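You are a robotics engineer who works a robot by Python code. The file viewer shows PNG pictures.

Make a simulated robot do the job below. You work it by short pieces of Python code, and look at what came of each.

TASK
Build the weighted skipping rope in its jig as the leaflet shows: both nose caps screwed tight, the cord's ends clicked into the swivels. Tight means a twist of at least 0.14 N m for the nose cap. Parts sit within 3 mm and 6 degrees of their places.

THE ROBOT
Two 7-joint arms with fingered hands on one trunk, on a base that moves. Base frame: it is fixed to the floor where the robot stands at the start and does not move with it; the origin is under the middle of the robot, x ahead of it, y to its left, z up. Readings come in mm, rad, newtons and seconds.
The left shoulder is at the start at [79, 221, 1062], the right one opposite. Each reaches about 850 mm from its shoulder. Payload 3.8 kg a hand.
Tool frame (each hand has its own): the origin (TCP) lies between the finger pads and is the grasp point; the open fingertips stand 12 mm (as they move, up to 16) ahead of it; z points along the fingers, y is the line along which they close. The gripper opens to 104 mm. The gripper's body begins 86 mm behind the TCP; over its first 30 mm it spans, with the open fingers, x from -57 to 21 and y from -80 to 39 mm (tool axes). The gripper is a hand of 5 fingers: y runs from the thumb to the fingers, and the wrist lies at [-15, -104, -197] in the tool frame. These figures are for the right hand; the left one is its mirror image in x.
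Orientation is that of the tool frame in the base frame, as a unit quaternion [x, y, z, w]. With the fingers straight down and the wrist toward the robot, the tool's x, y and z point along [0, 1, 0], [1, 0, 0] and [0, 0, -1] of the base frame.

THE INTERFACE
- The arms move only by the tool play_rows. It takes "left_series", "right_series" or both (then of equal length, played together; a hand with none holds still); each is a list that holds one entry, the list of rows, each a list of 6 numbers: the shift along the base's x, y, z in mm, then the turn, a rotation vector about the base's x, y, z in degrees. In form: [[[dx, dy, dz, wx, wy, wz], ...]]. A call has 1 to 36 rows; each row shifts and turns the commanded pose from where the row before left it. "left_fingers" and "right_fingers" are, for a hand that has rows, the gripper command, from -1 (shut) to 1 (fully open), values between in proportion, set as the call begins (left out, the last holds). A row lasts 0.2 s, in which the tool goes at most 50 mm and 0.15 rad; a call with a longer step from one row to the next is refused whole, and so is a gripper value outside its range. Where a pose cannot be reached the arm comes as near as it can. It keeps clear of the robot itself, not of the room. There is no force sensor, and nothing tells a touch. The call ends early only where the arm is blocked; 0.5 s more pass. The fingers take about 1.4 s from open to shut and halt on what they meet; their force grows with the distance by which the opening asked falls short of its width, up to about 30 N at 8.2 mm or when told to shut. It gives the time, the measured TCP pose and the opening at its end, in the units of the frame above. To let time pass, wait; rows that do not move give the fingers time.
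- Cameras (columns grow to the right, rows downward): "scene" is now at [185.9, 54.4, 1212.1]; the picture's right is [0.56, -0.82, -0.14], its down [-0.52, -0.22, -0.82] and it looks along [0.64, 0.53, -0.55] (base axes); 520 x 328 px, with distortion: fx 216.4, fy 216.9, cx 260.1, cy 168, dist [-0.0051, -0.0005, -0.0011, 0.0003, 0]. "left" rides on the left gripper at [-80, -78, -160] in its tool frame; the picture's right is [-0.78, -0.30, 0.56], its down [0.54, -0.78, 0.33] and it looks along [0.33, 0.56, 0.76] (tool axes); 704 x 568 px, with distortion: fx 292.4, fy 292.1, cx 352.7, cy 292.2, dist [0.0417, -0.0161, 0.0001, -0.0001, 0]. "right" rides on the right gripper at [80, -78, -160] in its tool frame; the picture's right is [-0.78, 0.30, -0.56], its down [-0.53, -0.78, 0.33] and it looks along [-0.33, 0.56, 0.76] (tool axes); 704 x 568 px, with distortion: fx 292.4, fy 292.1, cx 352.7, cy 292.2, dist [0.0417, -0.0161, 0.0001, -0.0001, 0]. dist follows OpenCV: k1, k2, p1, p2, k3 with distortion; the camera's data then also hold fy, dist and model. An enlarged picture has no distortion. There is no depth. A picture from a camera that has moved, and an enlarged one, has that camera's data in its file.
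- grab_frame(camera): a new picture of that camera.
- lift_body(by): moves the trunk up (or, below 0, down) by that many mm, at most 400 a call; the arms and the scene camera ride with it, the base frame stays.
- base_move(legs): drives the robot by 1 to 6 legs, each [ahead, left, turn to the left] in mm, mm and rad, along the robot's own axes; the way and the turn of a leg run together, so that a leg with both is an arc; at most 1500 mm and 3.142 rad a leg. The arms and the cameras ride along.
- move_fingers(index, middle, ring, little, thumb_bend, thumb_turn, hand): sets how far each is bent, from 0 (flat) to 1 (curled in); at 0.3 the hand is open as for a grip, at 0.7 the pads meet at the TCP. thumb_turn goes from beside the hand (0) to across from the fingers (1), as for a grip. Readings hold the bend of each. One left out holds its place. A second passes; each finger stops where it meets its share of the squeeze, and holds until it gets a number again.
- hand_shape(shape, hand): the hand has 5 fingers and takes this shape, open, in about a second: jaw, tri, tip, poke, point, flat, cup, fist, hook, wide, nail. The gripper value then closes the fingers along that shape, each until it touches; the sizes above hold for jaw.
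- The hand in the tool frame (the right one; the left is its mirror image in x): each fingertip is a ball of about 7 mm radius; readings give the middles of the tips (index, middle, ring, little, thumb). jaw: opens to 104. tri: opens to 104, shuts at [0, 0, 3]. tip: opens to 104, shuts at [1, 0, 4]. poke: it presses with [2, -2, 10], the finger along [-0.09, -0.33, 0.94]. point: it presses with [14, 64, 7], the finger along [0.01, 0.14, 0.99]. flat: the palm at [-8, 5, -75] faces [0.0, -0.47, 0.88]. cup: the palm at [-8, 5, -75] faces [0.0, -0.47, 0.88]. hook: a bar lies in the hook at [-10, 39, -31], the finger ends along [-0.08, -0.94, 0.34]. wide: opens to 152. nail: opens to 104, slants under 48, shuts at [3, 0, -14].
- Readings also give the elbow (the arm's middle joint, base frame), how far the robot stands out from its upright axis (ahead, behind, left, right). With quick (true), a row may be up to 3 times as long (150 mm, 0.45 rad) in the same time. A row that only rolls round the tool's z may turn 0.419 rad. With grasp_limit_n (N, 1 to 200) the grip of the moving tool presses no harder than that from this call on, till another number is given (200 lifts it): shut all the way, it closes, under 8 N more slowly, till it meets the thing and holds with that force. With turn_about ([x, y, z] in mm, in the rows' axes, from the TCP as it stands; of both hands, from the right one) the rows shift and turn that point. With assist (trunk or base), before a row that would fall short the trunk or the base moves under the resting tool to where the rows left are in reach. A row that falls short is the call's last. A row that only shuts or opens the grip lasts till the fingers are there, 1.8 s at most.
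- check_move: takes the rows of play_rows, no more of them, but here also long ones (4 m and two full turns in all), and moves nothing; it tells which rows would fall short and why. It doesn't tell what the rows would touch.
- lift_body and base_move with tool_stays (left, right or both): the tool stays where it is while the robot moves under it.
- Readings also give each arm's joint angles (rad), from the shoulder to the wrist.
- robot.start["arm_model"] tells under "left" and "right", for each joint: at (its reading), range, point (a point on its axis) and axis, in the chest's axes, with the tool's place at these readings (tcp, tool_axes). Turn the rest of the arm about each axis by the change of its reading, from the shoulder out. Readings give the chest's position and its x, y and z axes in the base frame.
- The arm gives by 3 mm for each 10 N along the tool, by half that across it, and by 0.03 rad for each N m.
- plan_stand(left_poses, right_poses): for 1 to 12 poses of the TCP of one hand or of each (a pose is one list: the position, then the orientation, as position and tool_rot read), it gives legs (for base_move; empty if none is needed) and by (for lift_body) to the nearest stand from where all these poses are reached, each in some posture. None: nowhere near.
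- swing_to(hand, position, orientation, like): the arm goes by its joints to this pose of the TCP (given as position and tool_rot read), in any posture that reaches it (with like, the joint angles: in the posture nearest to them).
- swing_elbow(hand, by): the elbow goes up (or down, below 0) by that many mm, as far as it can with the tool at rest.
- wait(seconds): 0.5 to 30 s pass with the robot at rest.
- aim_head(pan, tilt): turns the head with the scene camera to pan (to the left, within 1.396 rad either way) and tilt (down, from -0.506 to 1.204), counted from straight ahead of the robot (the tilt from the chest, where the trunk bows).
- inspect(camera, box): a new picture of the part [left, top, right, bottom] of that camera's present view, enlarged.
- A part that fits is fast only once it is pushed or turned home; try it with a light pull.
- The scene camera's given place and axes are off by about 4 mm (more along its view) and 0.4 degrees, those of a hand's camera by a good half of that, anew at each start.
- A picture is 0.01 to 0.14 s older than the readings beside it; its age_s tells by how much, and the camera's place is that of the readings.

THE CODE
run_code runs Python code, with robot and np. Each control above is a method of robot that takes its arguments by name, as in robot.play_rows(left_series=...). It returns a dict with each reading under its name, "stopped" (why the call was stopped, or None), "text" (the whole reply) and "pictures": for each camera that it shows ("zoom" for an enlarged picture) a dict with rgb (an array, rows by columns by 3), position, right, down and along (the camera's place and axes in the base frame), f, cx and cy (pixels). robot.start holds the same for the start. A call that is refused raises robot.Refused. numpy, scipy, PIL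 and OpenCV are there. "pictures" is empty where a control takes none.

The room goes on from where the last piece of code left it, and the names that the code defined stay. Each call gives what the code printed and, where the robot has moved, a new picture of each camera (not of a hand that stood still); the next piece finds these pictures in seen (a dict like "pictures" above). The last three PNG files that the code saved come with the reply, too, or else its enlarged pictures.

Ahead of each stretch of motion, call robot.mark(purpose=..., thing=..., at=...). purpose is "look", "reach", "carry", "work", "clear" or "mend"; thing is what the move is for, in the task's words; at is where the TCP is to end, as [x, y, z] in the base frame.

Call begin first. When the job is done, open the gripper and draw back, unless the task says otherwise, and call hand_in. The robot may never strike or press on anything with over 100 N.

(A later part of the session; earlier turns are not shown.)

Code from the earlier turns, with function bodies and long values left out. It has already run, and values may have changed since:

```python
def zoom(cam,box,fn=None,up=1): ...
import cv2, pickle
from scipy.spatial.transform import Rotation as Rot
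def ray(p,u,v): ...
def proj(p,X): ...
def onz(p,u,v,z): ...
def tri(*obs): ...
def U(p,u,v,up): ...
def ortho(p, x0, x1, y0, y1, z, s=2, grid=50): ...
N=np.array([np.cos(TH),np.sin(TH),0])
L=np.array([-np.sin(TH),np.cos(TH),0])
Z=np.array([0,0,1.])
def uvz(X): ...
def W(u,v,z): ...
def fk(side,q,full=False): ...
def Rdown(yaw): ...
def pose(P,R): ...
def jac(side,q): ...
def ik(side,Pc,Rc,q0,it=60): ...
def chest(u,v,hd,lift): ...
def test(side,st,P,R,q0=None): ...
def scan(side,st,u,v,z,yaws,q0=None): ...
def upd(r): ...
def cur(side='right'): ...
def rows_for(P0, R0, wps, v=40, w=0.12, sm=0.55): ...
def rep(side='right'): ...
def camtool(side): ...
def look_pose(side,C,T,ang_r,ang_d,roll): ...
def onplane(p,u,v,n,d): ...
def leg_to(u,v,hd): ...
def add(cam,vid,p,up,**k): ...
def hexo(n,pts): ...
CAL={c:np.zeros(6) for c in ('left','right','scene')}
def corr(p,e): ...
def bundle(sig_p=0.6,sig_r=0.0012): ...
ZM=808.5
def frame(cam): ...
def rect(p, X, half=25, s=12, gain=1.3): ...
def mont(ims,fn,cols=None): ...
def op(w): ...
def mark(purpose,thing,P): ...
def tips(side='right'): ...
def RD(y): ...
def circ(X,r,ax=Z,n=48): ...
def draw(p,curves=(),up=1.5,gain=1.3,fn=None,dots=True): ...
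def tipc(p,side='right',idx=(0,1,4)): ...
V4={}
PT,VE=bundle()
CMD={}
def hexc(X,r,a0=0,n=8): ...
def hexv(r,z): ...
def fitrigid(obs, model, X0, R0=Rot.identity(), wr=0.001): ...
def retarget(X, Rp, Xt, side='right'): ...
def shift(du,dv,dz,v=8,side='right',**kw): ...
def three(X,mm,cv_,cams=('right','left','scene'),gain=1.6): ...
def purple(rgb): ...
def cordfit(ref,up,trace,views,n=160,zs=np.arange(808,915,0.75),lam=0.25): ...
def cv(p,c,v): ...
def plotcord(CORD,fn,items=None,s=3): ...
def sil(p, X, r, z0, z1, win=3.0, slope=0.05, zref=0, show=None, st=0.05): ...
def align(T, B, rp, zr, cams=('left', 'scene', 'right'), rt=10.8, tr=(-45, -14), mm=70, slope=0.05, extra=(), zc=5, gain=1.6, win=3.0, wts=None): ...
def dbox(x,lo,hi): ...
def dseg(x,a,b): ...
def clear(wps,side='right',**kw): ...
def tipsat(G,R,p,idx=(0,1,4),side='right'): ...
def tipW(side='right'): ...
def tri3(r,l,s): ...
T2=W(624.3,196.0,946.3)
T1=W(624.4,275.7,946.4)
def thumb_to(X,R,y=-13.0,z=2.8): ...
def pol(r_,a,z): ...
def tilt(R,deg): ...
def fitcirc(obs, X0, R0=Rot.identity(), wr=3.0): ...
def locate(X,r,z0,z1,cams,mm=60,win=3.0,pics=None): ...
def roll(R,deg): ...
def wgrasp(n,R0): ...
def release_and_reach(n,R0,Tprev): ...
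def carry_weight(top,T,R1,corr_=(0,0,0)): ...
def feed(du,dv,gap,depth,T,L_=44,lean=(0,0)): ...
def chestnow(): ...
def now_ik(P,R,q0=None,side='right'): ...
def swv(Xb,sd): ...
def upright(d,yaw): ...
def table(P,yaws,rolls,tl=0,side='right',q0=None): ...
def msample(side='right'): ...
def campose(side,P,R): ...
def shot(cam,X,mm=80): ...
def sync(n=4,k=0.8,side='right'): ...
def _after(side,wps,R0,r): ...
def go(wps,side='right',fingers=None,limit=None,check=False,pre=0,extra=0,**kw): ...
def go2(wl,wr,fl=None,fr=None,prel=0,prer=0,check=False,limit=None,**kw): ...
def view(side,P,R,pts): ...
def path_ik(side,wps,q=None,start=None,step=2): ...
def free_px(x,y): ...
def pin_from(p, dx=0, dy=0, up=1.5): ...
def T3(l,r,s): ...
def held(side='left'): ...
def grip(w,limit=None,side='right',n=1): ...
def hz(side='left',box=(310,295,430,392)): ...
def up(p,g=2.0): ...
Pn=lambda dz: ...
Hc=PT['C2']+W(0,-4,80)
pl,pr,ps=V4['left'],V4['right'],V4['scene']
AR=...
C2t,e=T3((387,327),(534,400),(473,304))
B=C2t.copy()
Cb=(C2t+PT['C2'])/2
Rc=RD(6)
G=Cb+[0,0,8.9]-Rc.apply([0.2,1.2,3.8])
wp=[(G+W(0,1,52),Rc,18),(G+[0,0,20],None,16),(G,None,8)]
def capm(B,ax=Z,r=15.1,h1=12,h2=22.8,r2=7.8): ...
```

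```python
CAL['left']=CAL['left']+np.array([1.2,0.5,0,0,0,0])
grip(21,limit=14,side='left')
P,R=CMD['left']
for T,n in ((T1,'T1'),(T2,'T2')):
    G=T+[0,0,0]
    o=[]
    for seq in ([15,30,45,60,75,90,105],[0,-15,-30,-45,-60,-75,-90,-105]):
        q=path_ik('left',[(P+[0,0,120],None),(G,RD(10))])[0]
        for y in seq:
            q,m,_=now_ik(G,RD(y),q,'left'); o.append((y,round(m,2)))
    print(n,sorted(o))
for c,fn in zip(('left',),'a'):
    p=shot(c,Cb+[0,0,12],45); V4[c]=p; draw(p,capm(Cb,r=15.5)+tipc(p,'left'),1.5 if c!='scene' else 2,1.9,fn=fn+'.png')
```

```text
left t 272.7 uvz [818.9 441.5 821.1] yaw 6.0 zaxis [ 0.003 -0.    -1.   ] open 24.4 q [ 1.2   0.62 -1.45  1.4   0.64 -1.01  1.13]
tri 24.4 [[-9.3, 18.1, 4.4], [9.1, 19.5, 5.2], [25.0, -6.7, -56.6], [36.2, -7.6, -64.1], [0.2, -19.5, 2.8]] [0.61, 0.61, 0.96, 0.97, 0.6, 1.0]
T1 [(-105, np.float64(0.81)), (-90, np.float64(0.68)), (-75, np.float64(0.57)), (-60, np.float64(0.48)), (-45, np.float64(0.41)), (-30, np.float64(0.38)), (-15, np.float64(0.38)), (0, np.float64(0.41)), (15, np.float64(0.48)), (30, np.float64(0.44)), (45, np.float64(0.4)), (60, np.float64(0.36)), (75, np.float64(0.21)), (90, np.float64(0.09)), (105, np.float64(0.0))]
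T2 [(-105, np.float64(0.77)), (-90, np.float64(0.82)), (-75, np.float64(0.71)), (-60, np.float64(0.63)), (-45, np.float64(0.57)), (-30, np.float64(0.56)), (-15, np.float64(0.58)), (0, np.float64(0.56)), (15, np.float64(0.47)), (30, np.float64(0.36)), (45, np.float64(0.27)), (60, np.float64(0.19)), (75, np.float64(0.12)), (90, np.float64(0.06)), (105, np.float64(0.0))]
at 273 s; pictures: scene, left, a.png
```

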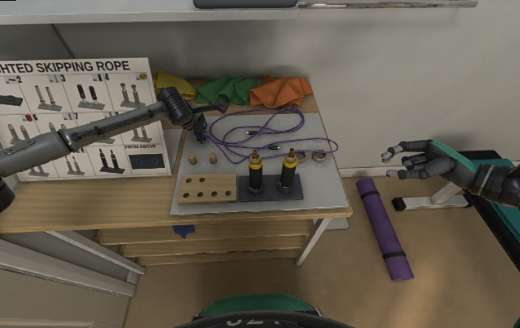

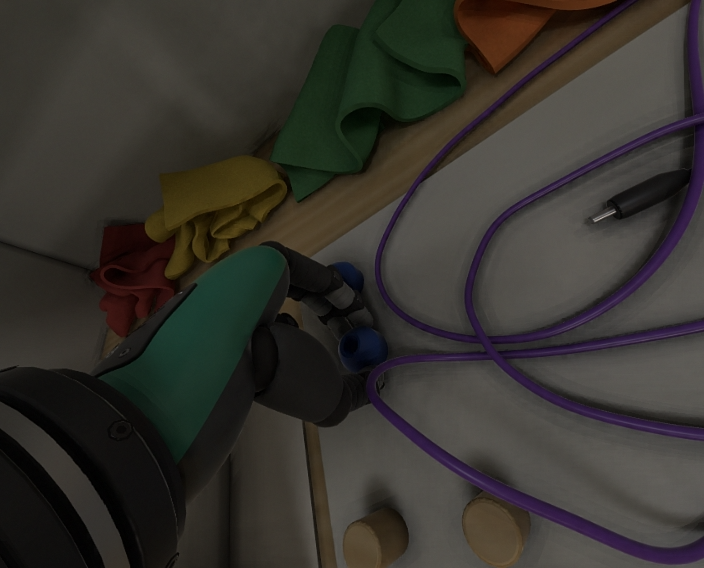

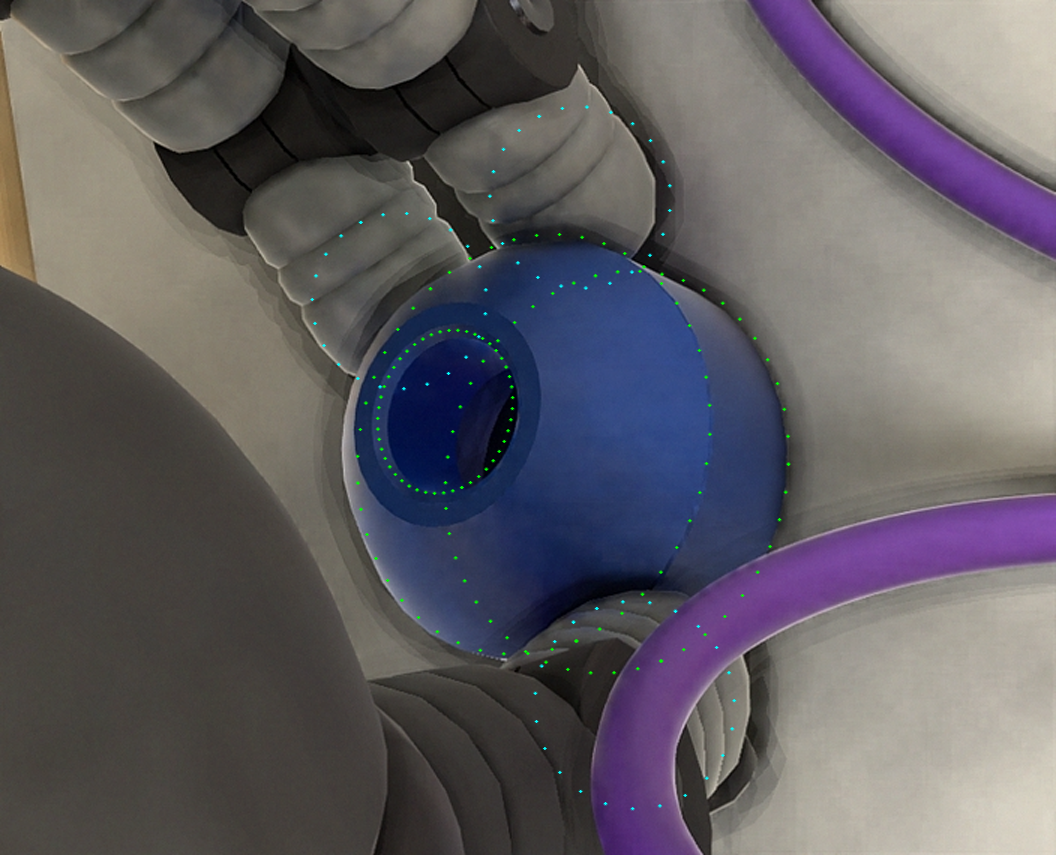

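```python
P,R=CMD['left']; oS=R.inv().apply(Cb+W(-0.4,0,0)-P); dS=R.inv().apply(Z); print(oS)
R1=RD(50); H=np.r_[T2[:2],969.5]-R1.apply(oS)
wp=[(P+W(0,1,22),None,12),(P+W(-2,0,78),None,32),(W(760,370,975),RD(18)),(W(660,225,1010),RD(45)),(H+[0,0,12],R1,26),(H,None,9)]
clear(wp,side='left'); mark('carry','nose cap',H-[0,0,33]); go(wp,side='left'); tips('left'); msample('left')
Xh,sh=held()
for c,fn in zip(('left','right','scene'),'abc'):
    p=shot(c,T2+[0,0,20],45); V4[c]=p; draw(p,[(circ(T2,11),1)]+capm(Xh,r=15.3),1.5 if c!='scene' else 2,1.8,fn=fn+'.png')
```

```text
[ 0.24181139  0.80219124 12.7       ]
clearance {'shelf': 83, 'tray': 107, 'leaflet': 16, 'handles': 29, 'other': 160, 'mat': 38}
left t 276.4 uvz [623.  194.8 982.3] yaw 49.9 zaxis [ 0.003 -0.004 -1.   ] open 21.2 q [ 1.64 -0.08 -1.64  1.52  1.14 -2.    2.4 ]
  read-cmd [-1.  -0.4  0.1] [-0.16 -0.2  -0.07]
tri 21.2 [[-9.3, 16.9, 3.8], [8.7, 17.6, 4.8], [24.5, -4.3, -65.8], [36.8, -5.6, -70.6], [0.2, -19.5, 2.8]] [0.61, 0.62, 1.0, 1.0, 0.61, 1.0]
at 276 s; pictures: scene, left, a.png, b.png, c.png
```

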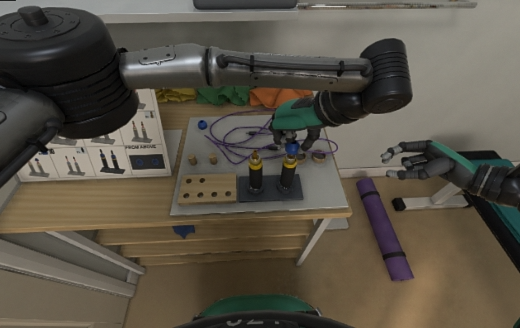

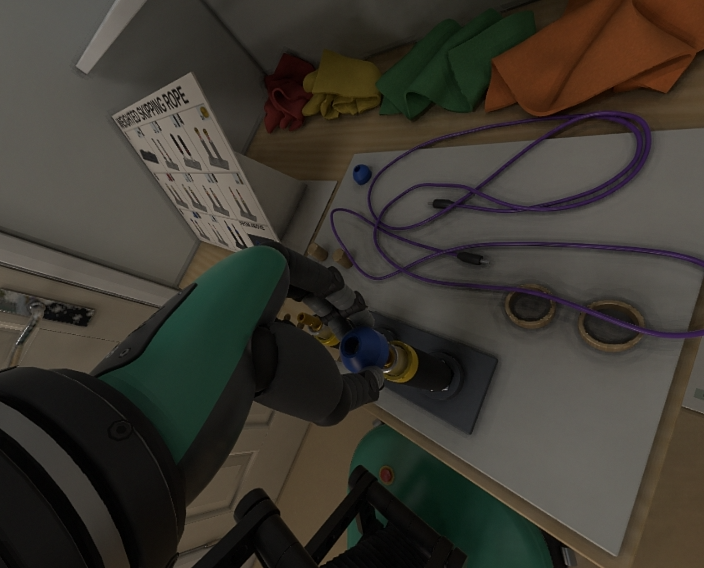

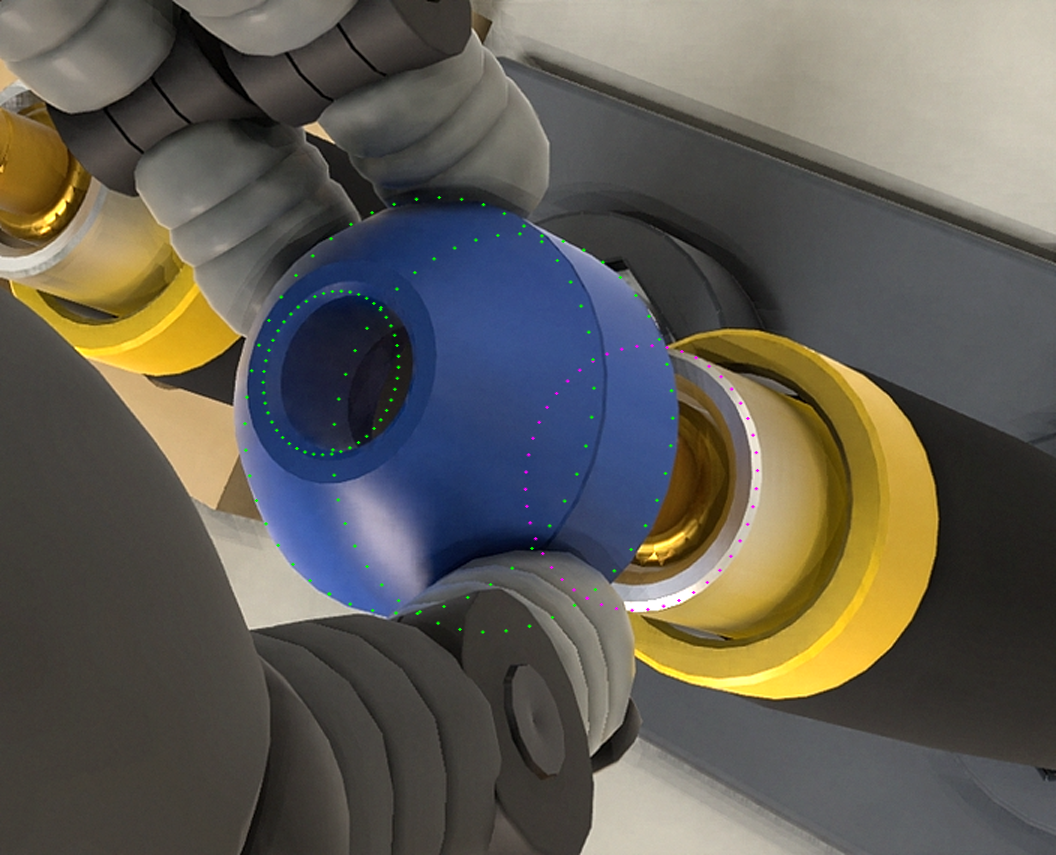

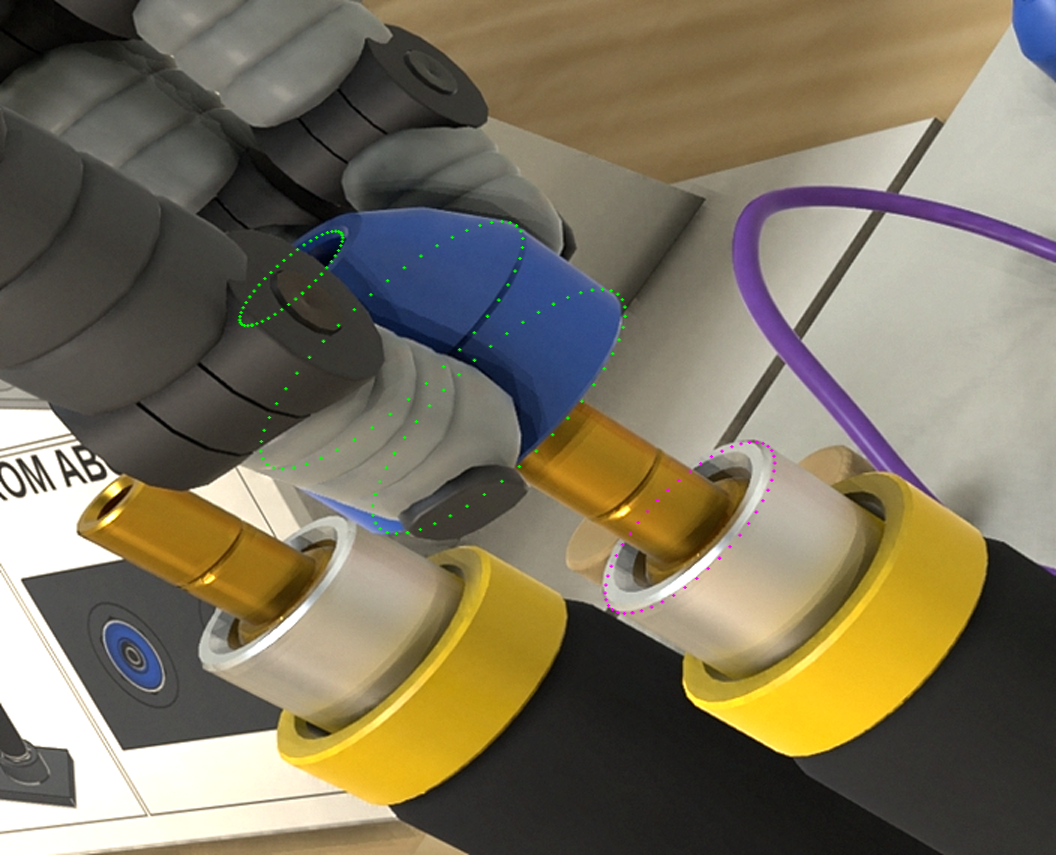

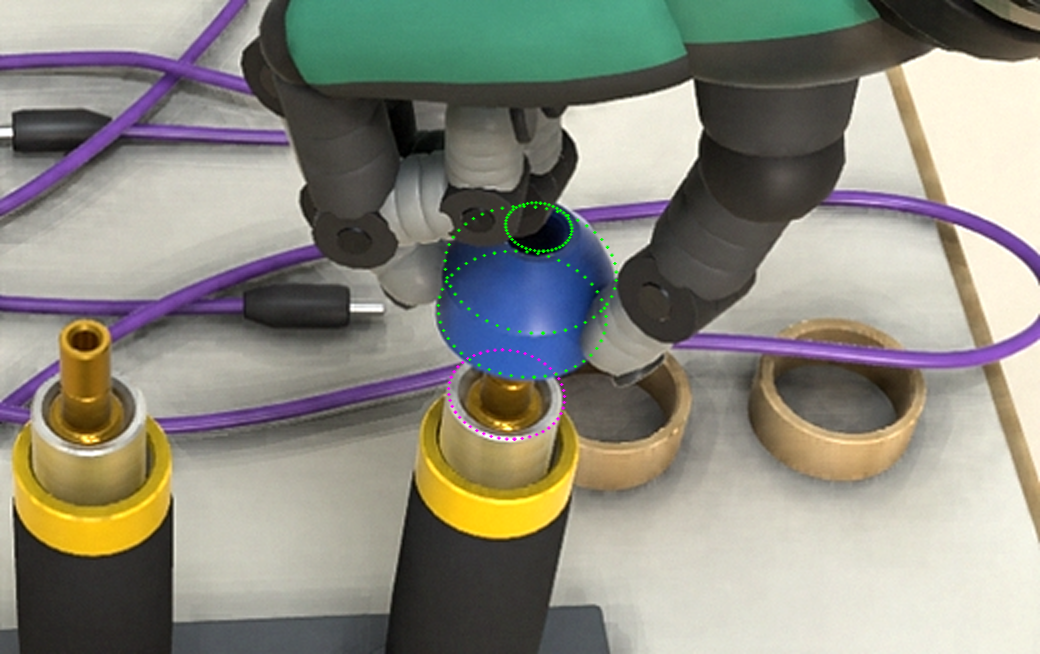

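```python
P,R=CMD['left']; c_=W(-0.2,0.6,0)
go([(P+c_+[0,0,-12],None,10),(P+c_+[0,0,-30.5],None,5)],side='left',sm=0.4); tips('left'); msample('left')
Xh,sh=held(); print(uvz(Xh))
def lookcap(T,B,mm=40):
    for c,fn in zip(('left','right','scene'),'abc'):
        p=shot(c,T+[0,0,2],mm); V4[c]=p; draw(p,capm(B,r=15.3),1.5 if c!='scene' else 2,1.8,fn=fn+'.png')
lookcap(T2,Xh)
```

```text
left t 278.1 uvz [623.4 195.8 951.6] yaw 49.8 zaxis [ 0.004 -0.002 -1.   ] open 23.4 q [ 1.59 -0.08 -1.68  1.5   1.1  -1.96  2.41]
  read-cmd [-0.4 -0.1 -0.1] [-0.05 -0.22 -0.18]
tri 23.4 [[-9.3, 16.9, 3.8], [8.9, 18.8, 4.7], [25.5, -3.0, -65.0], [37.5, -5.4, -69.4], [-0.7, -20.8, 2.6]] [0.62, 0.62, 1.0, 1.0, 0.6, 1.0]
[624.1 196.6 939. ]
at 278 s; pictures: scene, left, a.png, b.png, c.png
```

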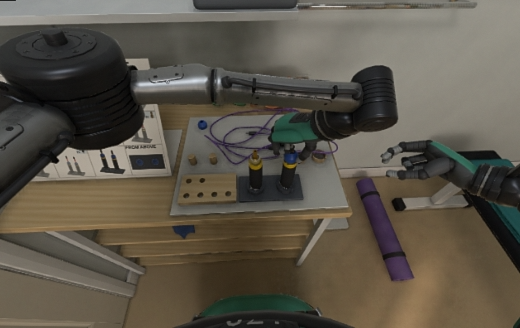

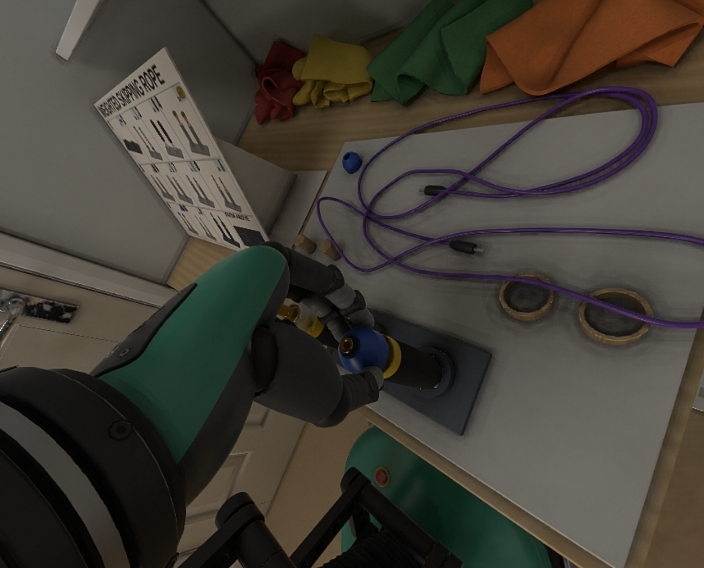

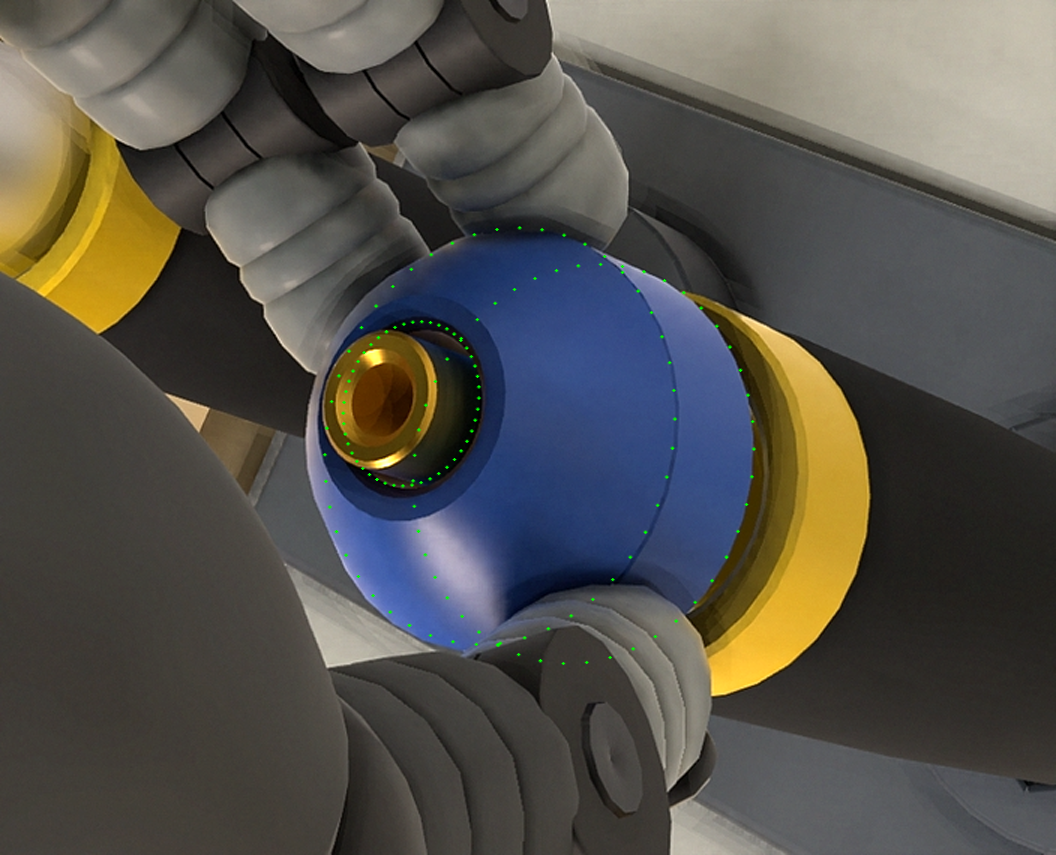

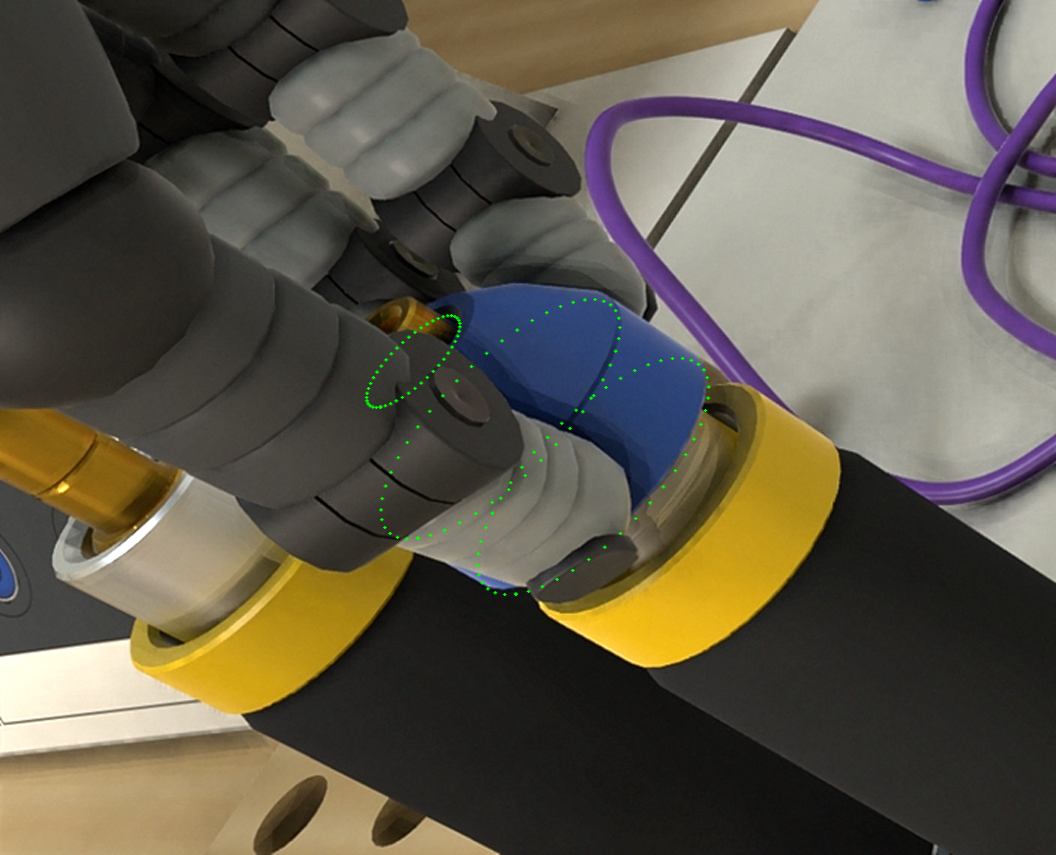

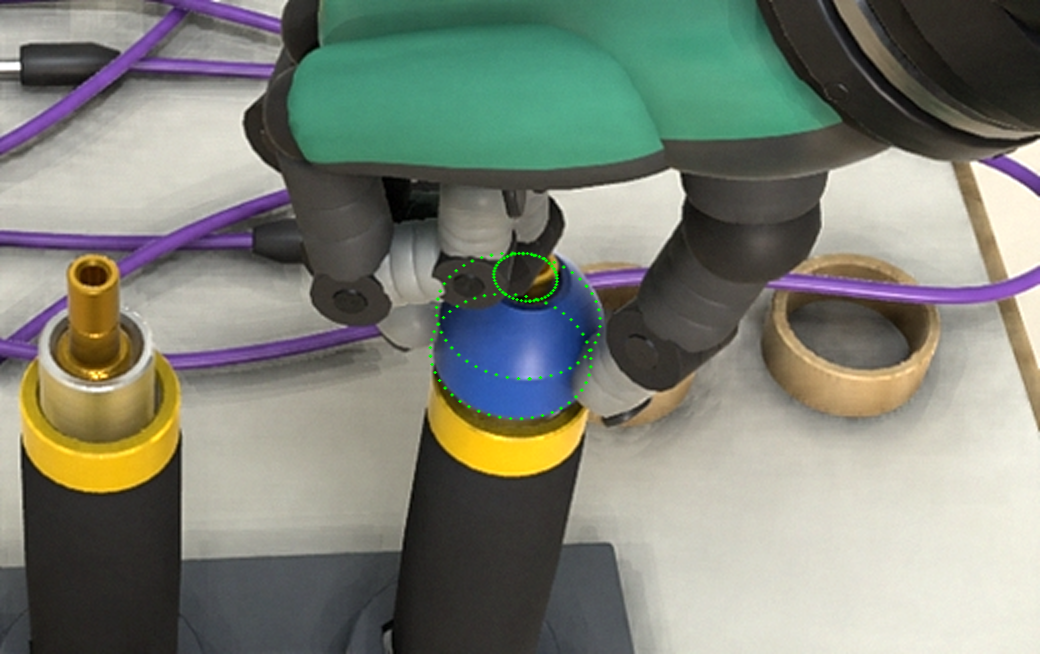

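```python
def blue(a): a=a.astype(float); return (a[...,2]>1.35*a[...,0]+6)&(a[...,2]>1.15*a[...,1])
def yellow(a): a=a.astype(float); return (a[...,0]>2.2*a[...,2]+10)&(a[...,1]>1.7*a[...,2]+8)
def capz(T,cam='right',p=None):
    p=p or shot(cam,T+[0,0,-6],30); d=p['position']-T; a0=np.arctan2(d[1],d[0]); zs=np.arange(926,952,0.05); out=[]
    for da in (-50,-35,-20,0,20,35,50):
        a=a0+np.radians(da); X=np.c_[np.full_like(zs,T[0]+15.2*np.cos(a)),np.full_like(zs,T[1]+15.2*np.sin(a)),zs]
        uv=proj(p,X).astype(np.float32); px=cv2.remap(p['rgb'],uv[None,:,0],uv[None,:,1],cv2.INTER_LINEAR)[0]; m=blue(px)
        out.append(round(float(zs[m.argmax()]),1) if m.sum()>30 else None)
    return out
print(capz(T2),capz(T2,'scene'))
P,R=CMD['left']; mark('work','nose cap',P+[0,0,-3])
go([(P+[0,0,-3.2],None,1.5)],side='left',sm=0.4); tips('left'); print(capz(T2),capz(T2,'scene'), uvz(held()[0]))
```

```text
[None, None, None, 940.0, 940.0, 940.1, 940.1] [938.5, 938.7, 938.5, 938.5, 938.5, 938.4, 938.1]
left t 279.2 uvz [623.1 195.7 950.9] yaw 49.8 zaxis [ 0.003 -0.004 -1.   ] open 23.3 q [ 1.59 -0.08 -1.68  1.51  1.1  -1.96  2.41]
  read-cmd [-0.7 -0.1  2.4] [-0.16 -0.2  -0.18]
tri 23.3 [[-9.3, 16.9, 3.8], [9.1, 16.6, 4.3], [25.5, -3.0, -65.0], [37.5, -5.4, -69.4], [-0.1, -19.8, 3.0]] [0.62, 0.62, 1.0, 1.0, 0.6, 1.0]
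[None, None, None, None, 940.2, 940.4, 940.5] [937.4, 937.6, 938.0, 938.4, 938.6, 938.9, 939.1] [624.1 196.6 935.8]
at 279 s; pictures: scene, 925_zoom.png, 928_zoom.png, 930_zoom.png
```

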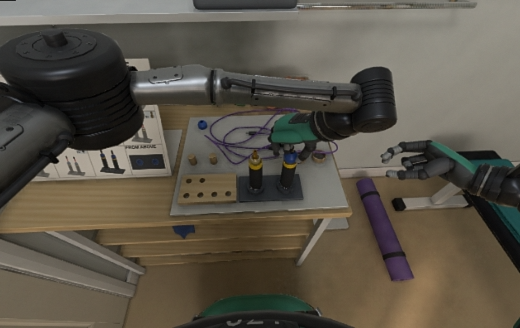

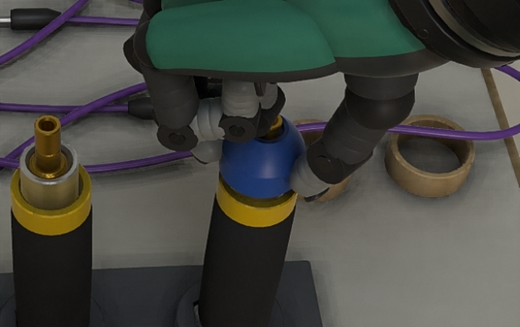

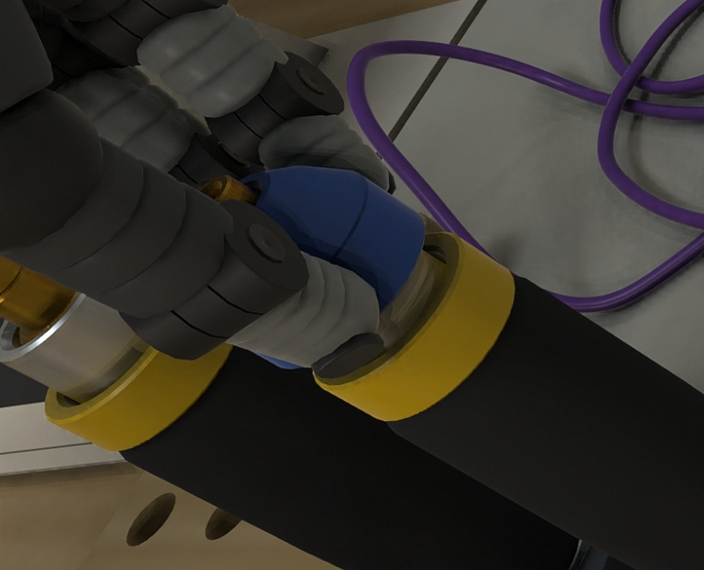

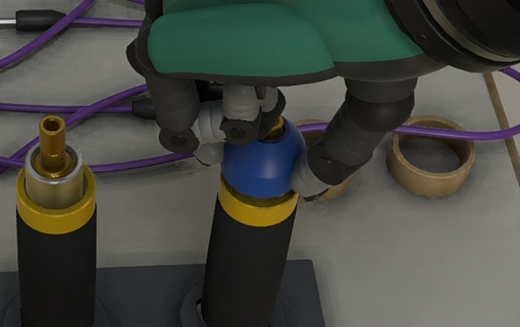

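```python
def yawof(R): M=R.as_matrix(); return np.degrees(np.arctan2(M[:,1]@L,M[:,1]@N))
def turn(y1,dz=0,z0=0,side='left',ax=None,check=False,**kw):
    P,R=CMD[side]; y0=yawof(R); A=P+R.apply([oS[0],oS[1],0]) if ax is None else ax; n=max(1,int(abs(y1-y0)//30)+1); wp=[]
    if z0: wp.append((P+[0,0,z0],None,2))
    rows=[]; Pp=P.copy(); m=int(np.ceil(abs(y1-y0)/8.2))+1; w=np.ones(m); w[0]=w[-1]=0.5; f=np.cumsum(w)/w.sum(); fp=0
    if z0: rows.append([0,0,z0,0,0,0]); Pp=Pp+[0,0,z0]
    for g in f:
        Rz=Rot.from_euler('z',(y1-y0)*g,degrees=True); Pn=A+Rz.apply(P-A)+[0,0,z0+dz*g]
        rows.append([*map(float,Pn-Pp),0.,0.,float((y1-y0)*(g-fp))]); Pp=Pn; fp=g
    if check: t=robot.check_move(**{side+'_series':[rows]})['text']; print(len(rows),t[:300]); return
    r=upd(robot.play_rows(**{side+'_series':[rows]},**kw)); _after(side,[(Pp,Rz*R)],R,r); tips(side)
turn(-110,dz=-1.5,z0=1.8,check=True)
turn(-25,dz=-0.7,z0=1.8); msample('left')
print(capz(T2),capz(T2,'scene'), uvz(held()[0])); B=T2.copy(); B[2]=938.6; lookcap(T2,B)
```

```text
22 every row is in reach
left fingertips at the last pose, as now bent (base frame): [[552.0, 317.0, 945.0], [570.0, 315.0, 946.0], [589.0, 334.0, 1014.0], [601.0, 334.0, 1019.0], [566.0, 353.0, 946.0]]
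left t 282.2 uvz [623.  195.6 950.9] yaw -24.9 zaxis [ 0.007 -0.001 -1.   ] open 23.5 q [ 1.72  0.33 -1.8   1.96  0.89 -1.18  1.4 ]
  read-cmd [-0.3 -1.1  1.3] [ 0.04 -0.41  0.14]
tri 23.5 [[-9.3, 16.9, 3.8], [9.5, 17.7, 4.4], [25.5, -3.0, -65.0], [37.5, -5.4, -69.4], [-0.1, -19.8, 3.0]] [0.62, 0.62, 1.0, 1.0, 0.6, 1.0]
[939.4, 939.6, 939.7, 939.7, 939.8, 940.1, None] [None, None, None, None, 937.6, 937.7, 938.0] [624.1 196.6 936.9]
at 282 s; pictures: scene, left, a.png, b.png, c.png
```

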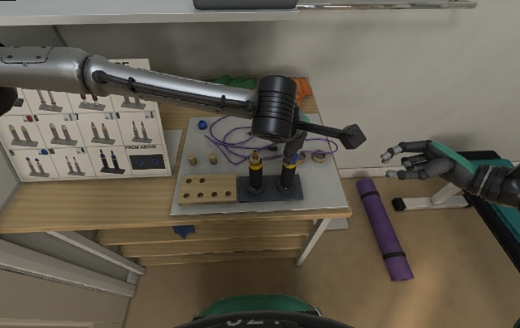

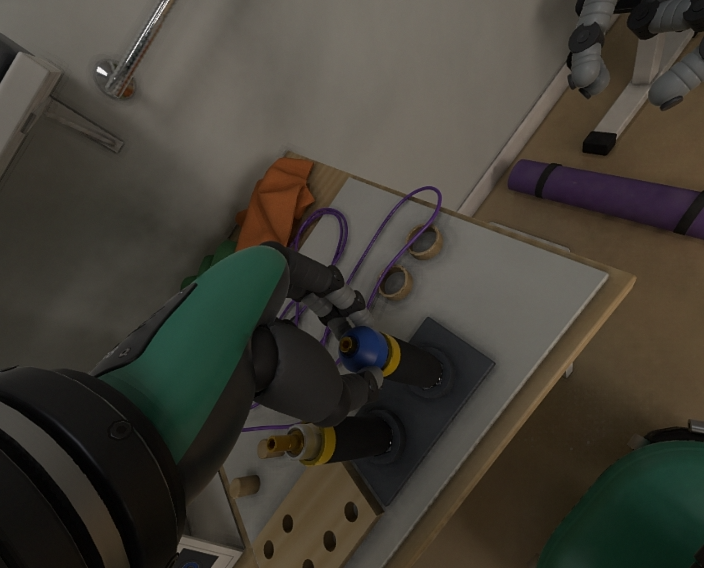

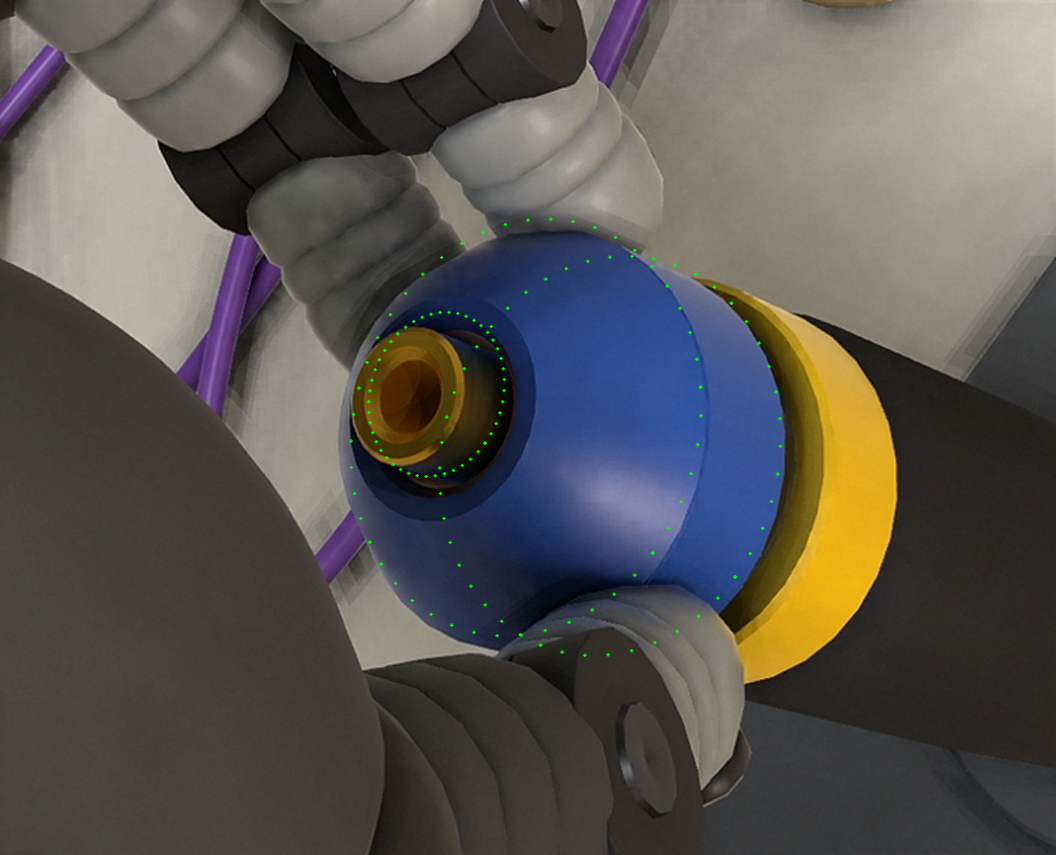

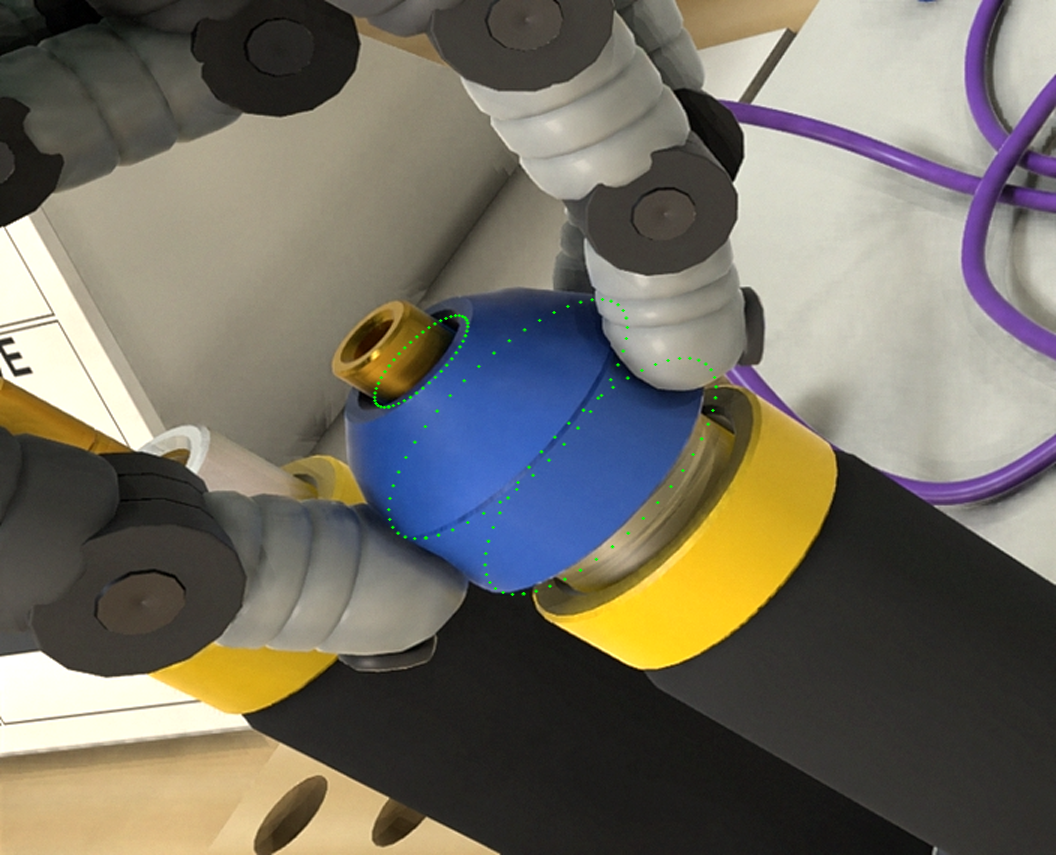

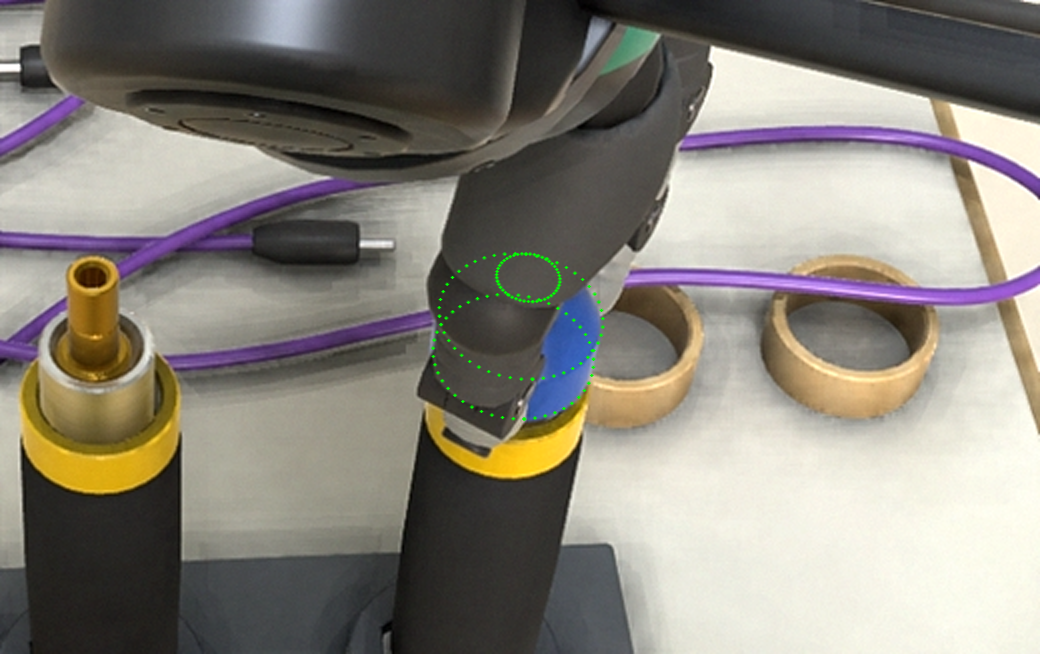

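```python
turn(-120,dz=-0.5,check=True)
turn(-120,dz=-0.5); msample('left')
print(capz(T2),capz(T2,'scene'), uvz(held()[0])); B=T2.copy(); B[2]=938.6; lookcap(T2,B)
```

```text
13 every row is in reach
left fingertips at the last pose, as now bent (base frame): [[550.0, 319.0, 946.0], [567.0, 313.0, 946.0], [589.0, 329.0, 1015.0], [601.0, 328.0, 1020.0], [569.0, 352.0, 947.0]]
left t 285.3 uvz [623.1 197.2 950. ] yaw -120.2 zaxis [-0.006 -0.01  -1.   ] open 23.7 q [ 1.53  0.3  -1.58  1.42  2.05 -1.17 -1.11]
  read-cmd [-1.2 -0.2  0.9] [-0.66  0.21 -0.25]
tri 23.7 [[-8.3, 17.1, 3.1], [9.5, 17.7, 4.4], [25.5, -3.0, -65.0], [37.5, -5.4, -69.4], [0.3, -20.3, 2.5]] [0.62, 0.62, 1.0, 1.0, 0.6, 1.0]
[None, None, None, None, None, None, None] [935.9, 936.9, 937.5, 938.4, 939.1, None, None] [624.1 196.6 936.4]
at 285 s; pictures: scene, left, a.png, b.png, c.png
```

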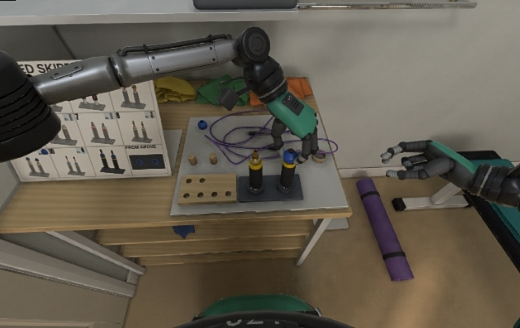

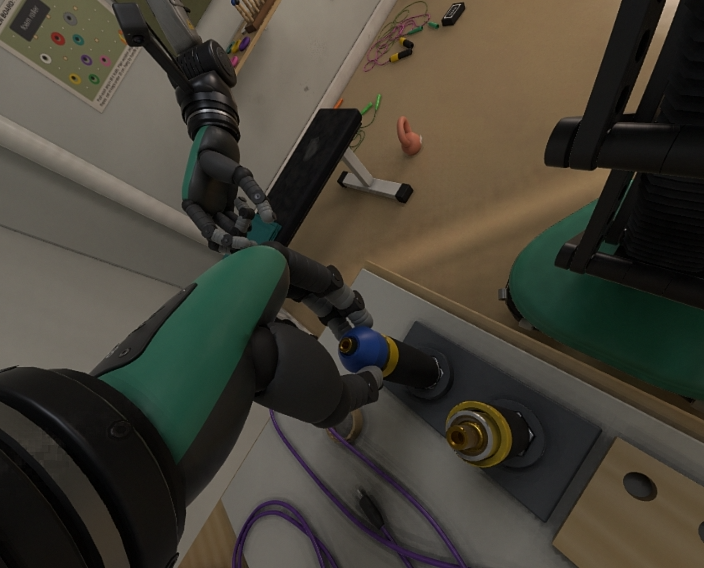

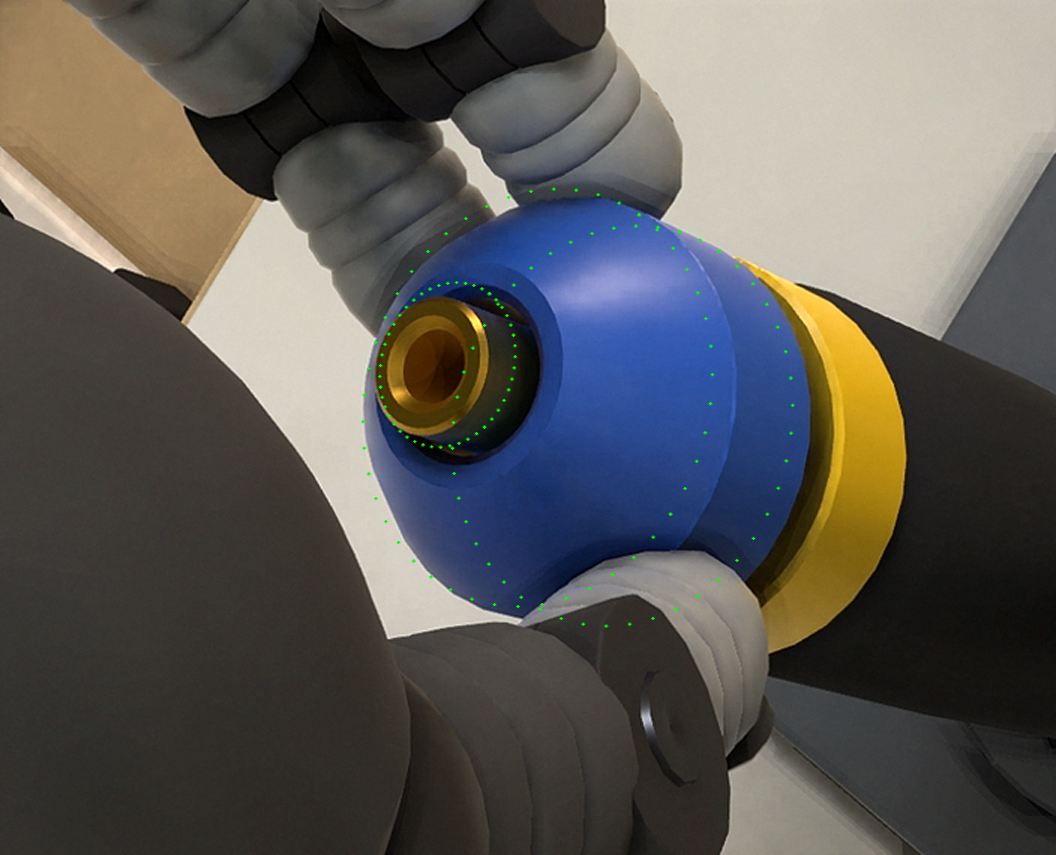

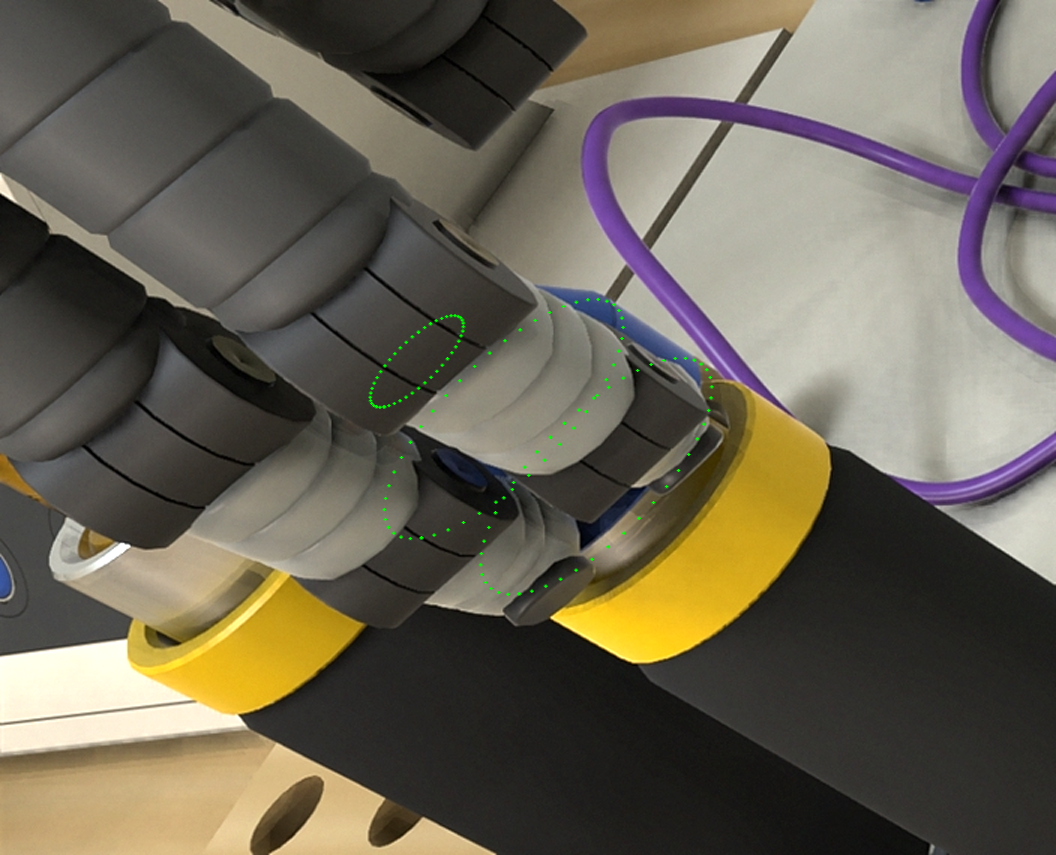

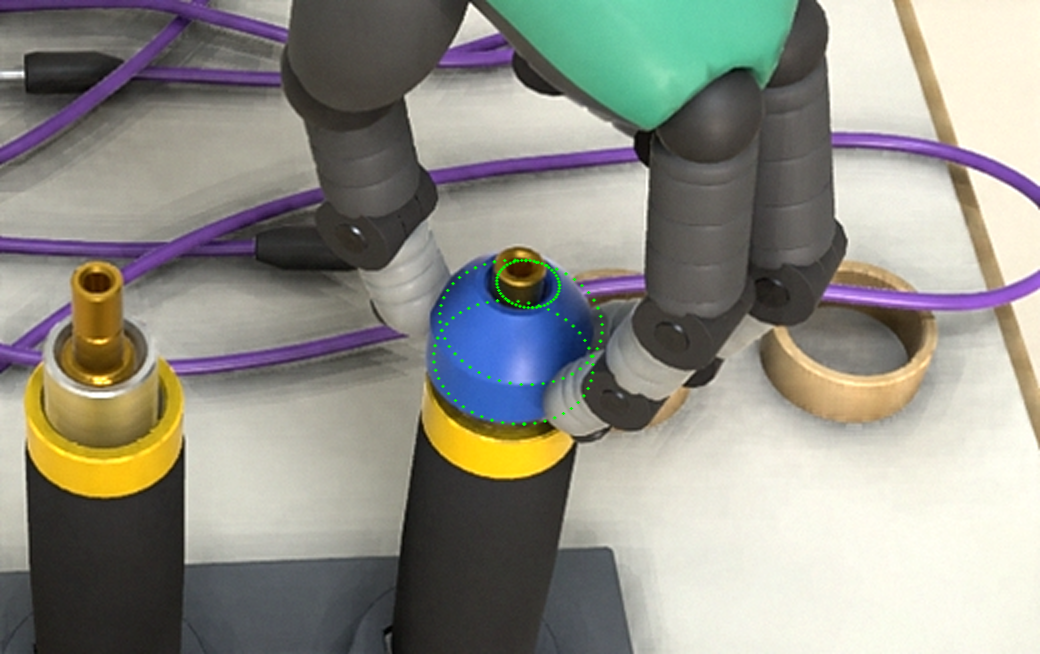

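```python
def swing_back(y1,w=39,side='left',step=17):
    P,R=CMD[side]; y0=yawof(R); m=int(np.ceil(abs(y1-y0)/step))+1; wt=np.ones(m); wt[0]=wt[-1]=0.5; wt/=wt.sum()
    ax=R.apply([0,0,-1.]); rows=[[0.]*6]*2+[[0.,0.,0.,*map(float,ax*(y1-y0)*g)] for g in wt]
    r=upd(robot.play_rows(**{side+'_series':[rows],side+'_fingers':op(w)})); _after(side,[(P,Rot.from_rotvec(ax*(y1-y0),degrees=True)*R)],R,r); tips(side)
mark('work','nose cap',CMD['left'][0])
swing_back(52); msample('left')
print(capz(T2),capz(T2,'scene')); B=T2.copy(); B[2]=938.0; lookcap(T2,B)
```

```text
left t 289.5 uvz [623.4 197.9 950.7] yaw 51.9 zaxis [ 0.  0. -1.] open 38.9 q [ 1.62 -0.09 -1.7   1.49  1.15 -1.96  2.45]
  read-cmd [-0.9  0.5  1.6] [ 0.    0.   -0.07]
tri 38.9 [[-9.0, 25.1, 3.7], [9.1, 27.1, 4.5], [24.9, -6.8, -54.9], [35.8, -7.5, -61.9], [-0.2, -26.6, 3.2]] [0.55, 0.55, 0.95, 0.96, 0.55, 1.0]
[None, None, None, 939.4, 939.2, 939.2, 939.1] [941.1, 941.1, 941.3, 941.4, 941.5, 941.5, 942.1]
at 290 s; pictures: scene, left, a.png, b.png, c.png
```

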